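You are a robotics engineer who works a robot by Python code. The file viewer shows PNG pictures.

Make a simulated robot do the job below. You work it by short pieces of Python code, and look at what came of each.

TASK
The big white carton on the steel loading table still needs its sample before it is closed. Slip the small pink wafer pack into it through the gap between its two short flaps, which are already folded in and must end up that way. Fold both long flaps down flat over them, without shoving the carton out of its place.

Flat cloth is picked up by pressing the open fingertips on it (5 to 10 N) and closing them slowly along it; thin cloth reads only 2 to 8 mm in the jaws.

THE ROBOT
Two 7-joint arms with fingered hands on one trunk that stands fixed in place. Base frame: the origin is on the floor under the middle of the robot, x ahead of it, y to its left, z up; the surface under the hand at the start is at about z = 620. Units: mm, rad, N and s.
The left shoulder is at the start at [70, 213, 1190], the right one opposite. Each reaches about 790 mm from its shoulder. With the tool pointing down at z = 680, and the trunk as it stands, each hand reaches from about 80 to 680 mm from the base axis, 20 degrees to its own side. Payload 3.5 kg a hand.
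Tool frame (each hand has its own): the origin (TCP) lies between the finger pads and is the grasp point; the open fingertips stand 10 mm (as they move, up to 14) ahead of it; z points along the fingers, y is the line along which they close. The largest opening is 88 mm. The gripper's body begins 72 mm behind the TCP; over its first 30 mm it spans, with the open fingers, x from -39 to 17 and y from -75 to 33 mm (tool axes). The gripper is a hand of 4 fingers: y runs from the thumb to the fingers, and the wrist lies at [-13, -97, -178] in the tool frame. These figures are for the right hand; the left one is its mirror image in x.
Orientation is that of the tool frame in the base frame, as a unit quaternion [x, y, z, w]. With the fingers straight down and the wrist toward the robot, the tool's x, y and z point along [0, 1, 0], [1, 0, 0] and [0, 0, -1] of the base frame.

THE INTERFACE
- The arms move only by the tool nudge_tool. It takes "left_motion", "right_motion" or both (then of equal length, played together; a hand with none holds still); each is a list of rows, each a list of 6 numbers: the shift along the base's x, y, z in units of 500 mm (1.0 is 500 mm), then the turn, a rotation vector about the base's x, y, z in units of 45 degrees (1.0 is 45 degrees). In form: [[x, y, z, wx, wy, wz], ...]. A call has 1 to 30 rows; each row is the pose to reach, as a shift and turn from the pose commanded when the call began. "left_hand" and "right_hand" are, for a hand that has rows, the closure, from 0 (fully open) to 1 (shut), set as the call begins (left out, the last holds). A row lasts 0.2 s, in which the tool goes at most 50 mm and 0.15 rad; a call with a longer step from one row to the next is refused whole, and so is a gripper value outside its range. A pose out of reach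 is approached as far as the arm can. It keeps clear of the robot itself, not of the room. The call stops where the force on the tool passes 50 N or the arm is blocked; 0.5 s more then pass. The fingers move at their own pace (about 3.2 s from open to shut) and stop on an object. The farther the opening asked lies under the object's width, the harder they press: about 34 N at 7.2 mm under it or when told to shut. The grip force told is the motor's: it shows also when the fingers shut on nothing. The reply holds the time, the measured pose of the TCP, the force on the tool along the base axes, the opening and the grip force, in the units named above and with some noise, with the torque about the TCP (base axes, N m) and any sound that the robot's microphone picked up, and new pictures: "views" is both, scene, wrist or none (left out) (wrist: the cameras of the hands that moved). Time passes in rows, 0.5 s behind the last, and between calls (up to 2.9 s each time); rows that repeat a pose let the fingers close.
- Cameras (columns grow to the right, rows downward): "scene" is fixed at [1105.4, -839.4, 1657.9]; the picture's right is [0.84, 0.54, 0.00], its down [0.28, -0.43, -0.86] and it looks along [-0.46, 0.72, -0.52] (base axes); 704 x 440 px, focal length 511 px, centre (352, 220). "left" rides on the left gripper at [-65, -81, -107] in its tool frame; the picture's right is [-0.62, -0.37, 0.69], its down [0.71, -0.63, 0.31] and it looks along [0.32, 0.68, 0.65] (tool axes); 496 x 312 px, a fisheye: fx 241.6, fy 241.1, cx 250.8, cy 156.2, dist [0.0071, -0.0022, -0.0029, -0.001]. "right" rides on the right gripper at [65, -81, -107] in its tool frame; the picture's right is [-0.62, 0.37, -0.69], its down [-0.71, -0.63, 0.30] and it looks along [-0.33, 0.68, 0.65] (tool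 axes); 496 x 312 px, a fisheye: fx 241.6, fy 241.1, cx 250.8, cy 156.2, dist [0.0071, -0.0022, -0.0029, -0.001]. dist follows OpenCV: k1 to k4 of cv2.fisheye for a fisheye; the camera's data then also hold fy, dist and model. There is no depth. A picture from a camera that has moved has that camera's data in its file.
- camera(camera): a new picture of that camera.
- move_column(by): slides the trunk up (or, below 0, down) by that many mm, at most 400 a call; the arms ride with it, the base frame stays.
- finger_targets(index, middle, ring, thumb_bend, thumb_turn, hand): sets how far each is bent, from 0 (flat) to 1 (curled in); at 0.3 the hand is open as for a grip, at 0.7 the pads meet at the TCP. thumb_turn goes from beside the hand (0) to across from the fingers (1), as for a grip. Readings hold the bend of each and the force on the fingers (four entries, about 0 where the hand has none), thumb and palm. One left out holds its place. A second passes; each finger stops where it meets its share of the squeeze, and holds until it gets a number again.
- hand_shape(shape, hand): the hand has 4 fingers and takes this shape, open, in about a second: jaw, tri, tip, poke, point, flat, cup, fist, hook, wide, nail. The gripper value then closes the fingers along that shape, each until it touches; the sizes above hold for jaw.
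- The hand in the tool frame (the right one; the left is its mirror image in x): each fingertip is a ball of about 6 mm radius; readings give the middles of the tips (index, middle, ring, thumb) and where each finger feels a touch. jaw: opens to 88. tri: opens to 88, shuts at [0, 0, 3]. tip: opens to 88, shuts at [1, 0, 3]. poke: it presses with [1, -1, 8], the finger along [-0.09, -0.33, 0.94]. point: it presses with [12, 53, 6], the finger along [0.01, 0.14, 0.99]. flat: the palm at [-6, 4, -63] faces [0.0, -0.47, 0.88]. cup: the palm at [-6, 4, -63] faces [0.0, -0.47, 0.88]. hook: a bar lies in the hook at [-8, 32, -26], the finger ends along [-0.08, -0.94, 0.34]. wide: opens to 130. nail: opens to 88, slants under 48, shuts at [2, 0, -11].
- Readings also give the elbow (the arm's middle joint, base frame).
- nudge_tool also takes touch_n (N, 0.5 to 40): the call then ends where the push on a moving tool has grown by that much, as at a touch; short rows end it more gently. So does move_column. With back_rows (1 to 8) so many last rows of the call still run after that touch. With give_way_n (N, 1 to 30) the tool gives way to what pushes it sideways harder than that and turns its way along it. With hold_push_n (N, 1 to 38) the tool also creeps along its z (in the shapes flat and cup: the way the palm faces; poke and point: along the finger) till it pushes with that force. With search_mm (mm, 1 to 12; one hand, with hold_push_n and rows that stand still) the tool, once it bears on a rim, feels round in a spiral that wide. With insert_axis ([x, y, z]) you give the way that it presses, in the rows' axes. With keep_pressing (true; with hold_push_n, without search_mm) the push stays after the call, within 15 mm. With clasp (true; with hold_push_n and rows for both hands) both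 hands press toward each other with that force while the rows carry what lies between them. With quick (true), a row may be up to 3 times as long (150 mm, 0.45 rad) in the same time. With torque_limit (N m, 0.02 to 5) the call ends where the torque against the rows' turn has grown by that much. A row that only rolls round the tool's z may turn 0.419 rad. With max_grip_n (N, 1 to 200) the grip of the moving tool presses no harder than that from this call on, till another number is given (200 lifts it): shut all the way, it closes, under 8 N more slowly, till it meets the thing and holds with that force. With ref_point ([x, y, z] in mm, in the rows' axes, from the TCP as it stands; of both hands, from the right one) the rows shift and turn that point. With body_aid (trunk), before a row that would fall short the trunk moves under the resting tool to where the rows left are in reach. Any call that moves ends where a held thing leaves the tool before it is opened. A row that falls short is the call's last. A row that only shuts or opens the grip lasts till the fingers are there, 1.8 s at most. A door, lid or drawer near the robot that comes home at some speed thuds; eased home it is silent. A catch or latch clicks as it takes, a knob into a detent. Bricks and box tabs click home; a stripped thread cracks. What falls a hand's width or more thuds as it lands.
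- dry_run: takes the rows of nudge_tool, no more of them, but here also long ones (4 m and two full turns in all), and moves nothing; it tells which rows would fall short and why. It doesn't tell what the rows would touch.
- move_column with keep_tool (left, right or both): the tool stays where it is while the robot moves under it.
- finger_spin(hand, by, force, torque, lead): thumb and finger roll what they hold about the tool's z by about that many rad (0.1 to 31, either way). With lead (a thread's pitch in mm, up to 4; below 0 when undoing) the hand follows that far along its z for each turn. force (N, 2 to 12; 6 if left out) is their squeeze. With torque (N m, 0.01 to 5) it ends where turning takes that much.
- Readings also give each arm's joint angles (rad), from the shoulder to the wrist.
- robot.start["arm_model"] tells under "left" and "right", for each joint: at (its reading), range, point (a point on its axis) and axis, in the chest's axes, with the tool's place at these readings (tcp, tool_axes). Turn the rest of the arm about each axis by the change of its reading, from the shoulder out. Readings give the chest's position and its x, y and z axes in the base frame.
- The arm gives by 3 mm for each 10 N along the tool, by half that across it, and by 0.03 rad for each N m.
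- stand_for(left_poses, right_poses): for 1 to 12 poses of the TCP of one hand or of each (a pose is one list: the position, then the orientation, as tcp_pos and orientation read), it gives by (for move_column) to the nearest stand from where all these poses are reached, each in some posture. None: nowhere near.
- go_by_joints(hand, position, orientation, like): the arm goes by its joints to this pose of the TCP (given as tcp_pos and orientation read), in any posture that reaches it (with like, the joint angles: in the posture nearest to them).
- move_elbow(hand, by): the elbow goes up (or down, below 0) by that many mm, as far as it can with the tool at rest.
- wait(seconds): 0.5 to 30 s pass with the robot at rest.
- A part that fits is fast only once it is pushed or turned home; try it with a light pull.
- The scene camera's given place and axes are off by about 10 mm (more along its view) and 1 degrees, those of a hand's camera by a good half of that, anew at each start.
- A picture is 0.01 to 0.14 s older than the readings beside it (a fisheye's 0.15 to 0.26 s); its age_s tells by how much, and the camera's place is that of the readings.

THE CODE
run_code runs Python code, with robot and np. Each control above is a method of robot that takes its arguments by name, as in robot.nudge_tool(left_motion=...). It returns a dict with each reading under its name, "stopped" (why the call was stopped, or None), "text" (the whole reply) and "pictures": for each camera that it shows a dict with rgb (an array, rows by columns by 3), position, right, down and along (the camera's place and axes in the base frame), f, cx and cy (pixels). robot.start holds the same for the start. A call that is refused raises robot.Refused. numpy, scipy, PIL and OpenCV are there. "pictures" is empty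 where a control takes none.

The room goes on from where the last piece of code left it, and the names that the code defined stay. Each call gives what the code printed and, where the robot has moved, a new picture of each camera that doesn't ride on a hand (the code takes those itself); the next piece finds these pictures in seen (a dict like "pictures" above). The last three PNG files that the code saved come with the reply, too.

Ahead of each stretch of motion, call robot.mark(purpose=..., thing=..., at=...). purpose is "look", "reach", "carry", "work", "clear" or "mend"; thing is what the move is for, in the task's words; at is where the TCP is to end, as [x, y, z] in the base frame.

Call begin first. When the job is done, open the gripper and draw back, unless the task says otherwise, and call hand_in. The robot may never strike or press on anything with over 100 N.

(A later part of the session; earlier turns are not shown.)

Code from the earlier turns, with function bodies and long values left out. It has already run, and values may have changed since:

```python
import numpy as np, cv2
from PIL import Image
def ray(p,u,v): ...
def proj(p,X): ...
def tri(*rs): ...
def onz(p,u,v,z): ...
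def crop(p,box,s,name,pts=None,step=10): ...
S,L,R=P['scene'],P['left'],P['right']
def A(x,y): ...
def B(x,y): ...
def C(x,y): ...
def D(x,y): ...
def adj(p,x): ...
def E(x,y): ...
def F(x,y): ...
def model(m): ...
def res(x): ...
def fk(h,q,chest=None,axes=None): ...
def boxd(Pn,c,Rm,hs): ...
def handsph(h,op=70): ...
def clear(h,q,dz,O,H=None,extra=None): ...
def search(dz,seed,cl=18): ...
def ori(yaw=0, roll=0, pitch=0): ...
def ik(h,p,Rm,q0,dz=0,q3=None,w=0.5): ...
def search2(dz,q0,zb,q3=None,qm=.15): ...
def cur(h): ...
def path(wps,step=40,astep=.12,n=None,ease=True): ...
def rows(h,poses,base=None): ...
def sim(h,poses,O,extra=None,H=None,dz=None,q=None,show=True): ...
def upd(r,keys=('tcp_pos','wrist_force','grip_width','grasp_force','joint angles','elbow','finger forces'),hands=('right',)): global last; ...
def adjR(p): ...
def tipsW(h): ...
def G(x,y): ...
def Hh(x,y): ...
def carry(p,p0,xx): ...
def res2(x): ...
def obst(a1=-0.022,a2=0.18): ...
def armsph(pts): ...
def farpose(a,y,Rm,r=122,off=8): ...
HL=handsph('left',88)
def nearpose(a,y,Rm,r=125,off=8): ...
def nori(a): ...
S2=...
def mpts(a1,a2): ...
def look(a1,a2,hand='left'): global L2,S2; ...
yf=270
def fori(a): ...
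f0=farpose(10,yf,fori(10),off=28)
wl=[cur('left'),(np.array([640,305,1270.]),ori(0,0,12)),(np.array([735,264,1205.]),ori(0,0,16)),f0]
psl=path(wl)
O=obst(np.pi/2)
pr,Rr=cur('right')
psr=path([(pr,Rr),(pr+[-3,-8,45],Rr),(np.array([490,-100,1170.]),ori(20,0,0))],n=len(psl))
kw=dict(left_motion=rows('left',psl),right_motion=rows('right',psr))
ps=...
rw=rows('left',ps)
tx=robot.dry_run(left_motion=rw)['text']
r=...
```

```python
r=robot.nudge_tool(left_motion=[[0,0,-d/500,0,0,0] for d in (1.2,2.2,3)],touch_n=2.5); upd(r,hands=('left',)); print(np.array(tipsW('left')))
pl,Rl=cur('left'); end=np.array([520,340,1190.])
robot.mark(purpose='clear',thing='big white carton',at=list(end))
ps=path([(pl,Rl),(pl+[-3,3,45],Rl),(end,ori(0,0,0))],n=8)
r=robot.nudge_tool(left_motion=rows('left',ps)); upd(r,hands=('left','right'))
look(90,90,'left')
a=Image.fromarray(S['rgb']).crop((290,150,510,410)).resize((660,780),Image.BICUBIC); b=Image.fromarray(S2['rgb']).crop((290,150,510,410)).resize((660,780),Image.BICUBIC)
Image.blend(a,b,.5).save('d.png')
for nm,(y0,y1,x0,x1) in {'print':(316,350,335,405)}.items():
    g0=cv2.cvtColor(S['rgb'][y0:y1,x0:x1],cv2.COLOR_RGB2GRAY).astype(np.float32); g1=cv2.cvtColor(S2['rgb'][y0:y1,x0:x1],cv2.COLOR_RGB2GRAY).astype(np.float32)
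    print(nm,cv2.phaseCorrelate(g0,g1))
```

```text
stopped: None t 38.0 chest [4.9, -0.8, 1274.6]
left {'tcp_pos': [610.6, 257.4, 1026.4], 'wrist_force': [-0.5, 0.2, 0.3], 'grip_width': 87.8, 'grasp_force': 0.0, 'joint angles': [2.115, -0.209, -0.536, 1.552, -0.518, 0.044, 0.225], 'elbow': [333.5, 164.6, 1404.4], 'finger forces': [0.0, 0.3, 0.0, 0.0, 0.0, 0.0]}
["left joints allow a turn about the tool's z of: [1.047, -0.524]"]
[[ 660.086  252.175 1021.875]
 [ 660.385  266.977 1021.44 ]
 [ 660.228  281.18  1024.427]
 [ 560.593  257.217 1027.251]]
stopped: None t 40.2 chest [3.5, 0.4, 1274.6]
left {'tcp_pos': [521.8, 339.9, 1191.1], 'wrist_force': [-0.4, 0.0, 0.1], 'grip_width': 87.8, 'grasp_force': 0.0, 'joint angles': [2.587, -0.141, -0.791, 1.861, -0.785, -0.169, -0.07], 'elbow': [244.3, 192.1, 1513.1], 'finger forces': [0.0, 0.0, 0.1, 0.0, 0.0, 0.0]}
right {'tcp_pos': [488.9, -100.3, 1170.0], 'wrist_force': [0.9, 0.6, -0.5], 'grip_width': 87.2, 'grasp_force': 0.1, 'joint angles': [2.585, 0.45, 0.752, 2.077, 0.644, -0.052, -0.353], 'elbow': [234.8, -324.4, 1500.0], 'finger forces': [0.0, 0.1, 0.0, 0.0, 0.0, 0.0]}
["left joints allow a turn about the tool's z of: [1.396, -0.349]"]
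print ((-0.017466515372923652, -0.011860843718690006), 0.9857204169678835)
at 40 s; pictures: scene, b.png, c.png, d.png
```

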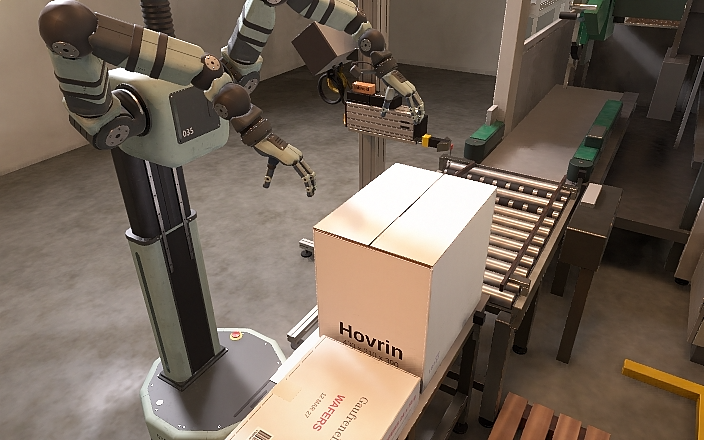

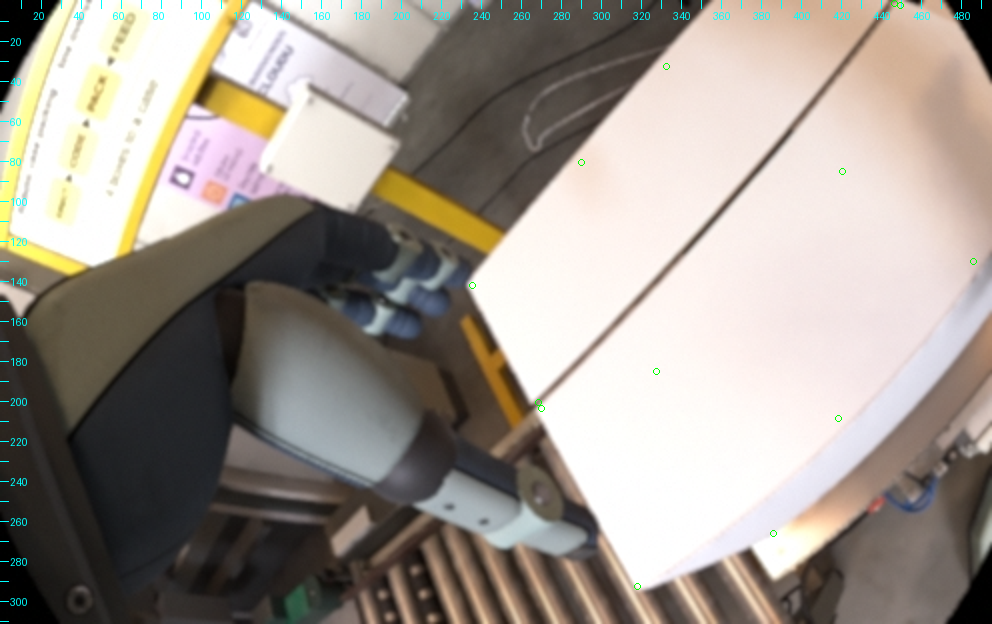

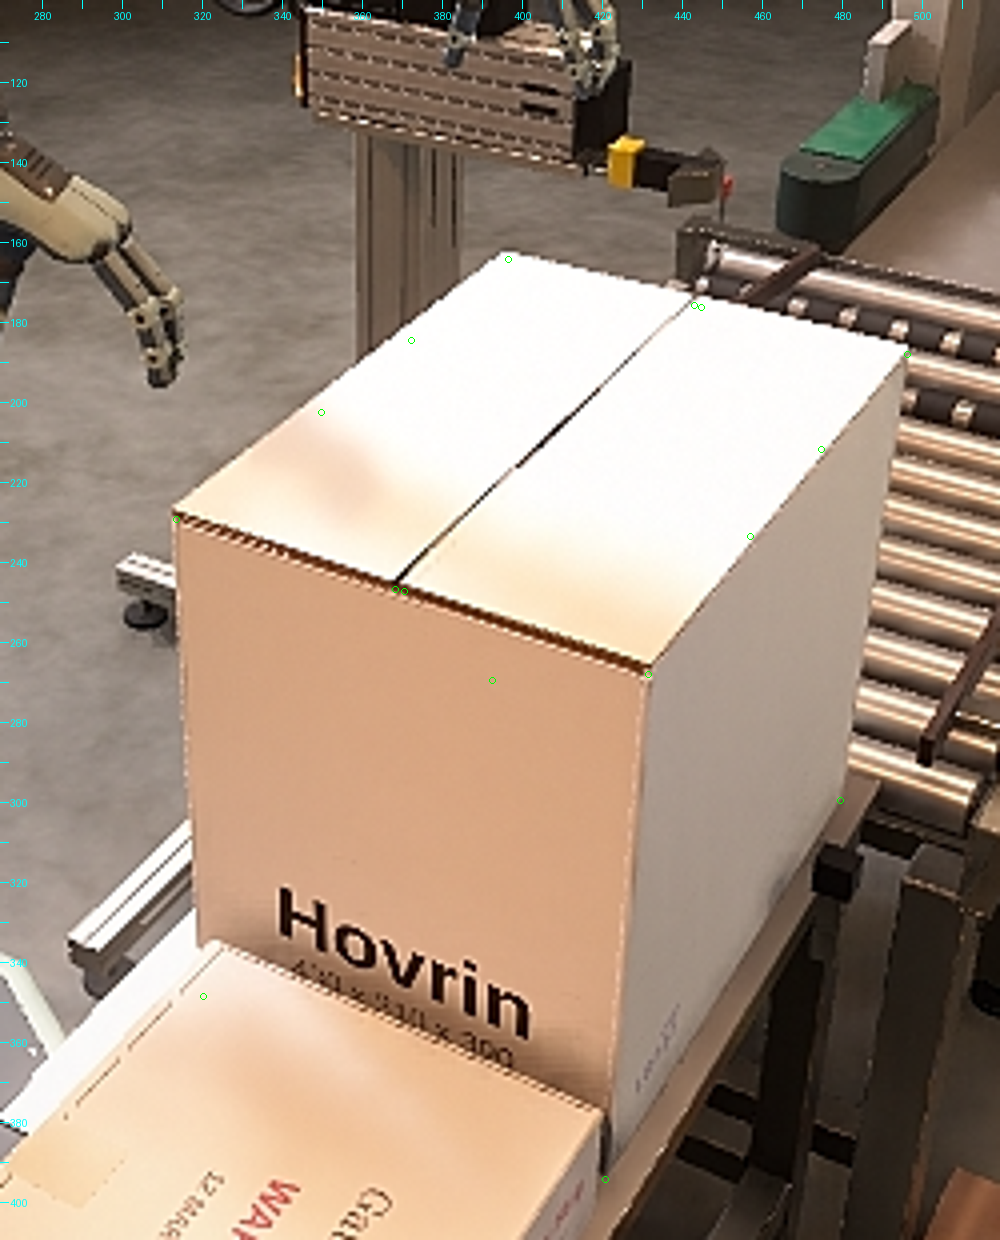

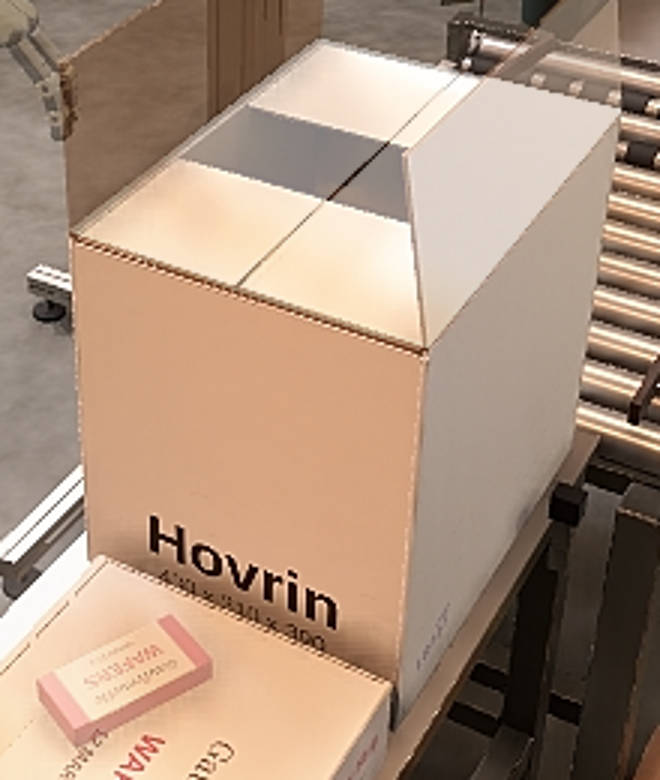

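Request:
hand_in()

```text
Handed in.
```

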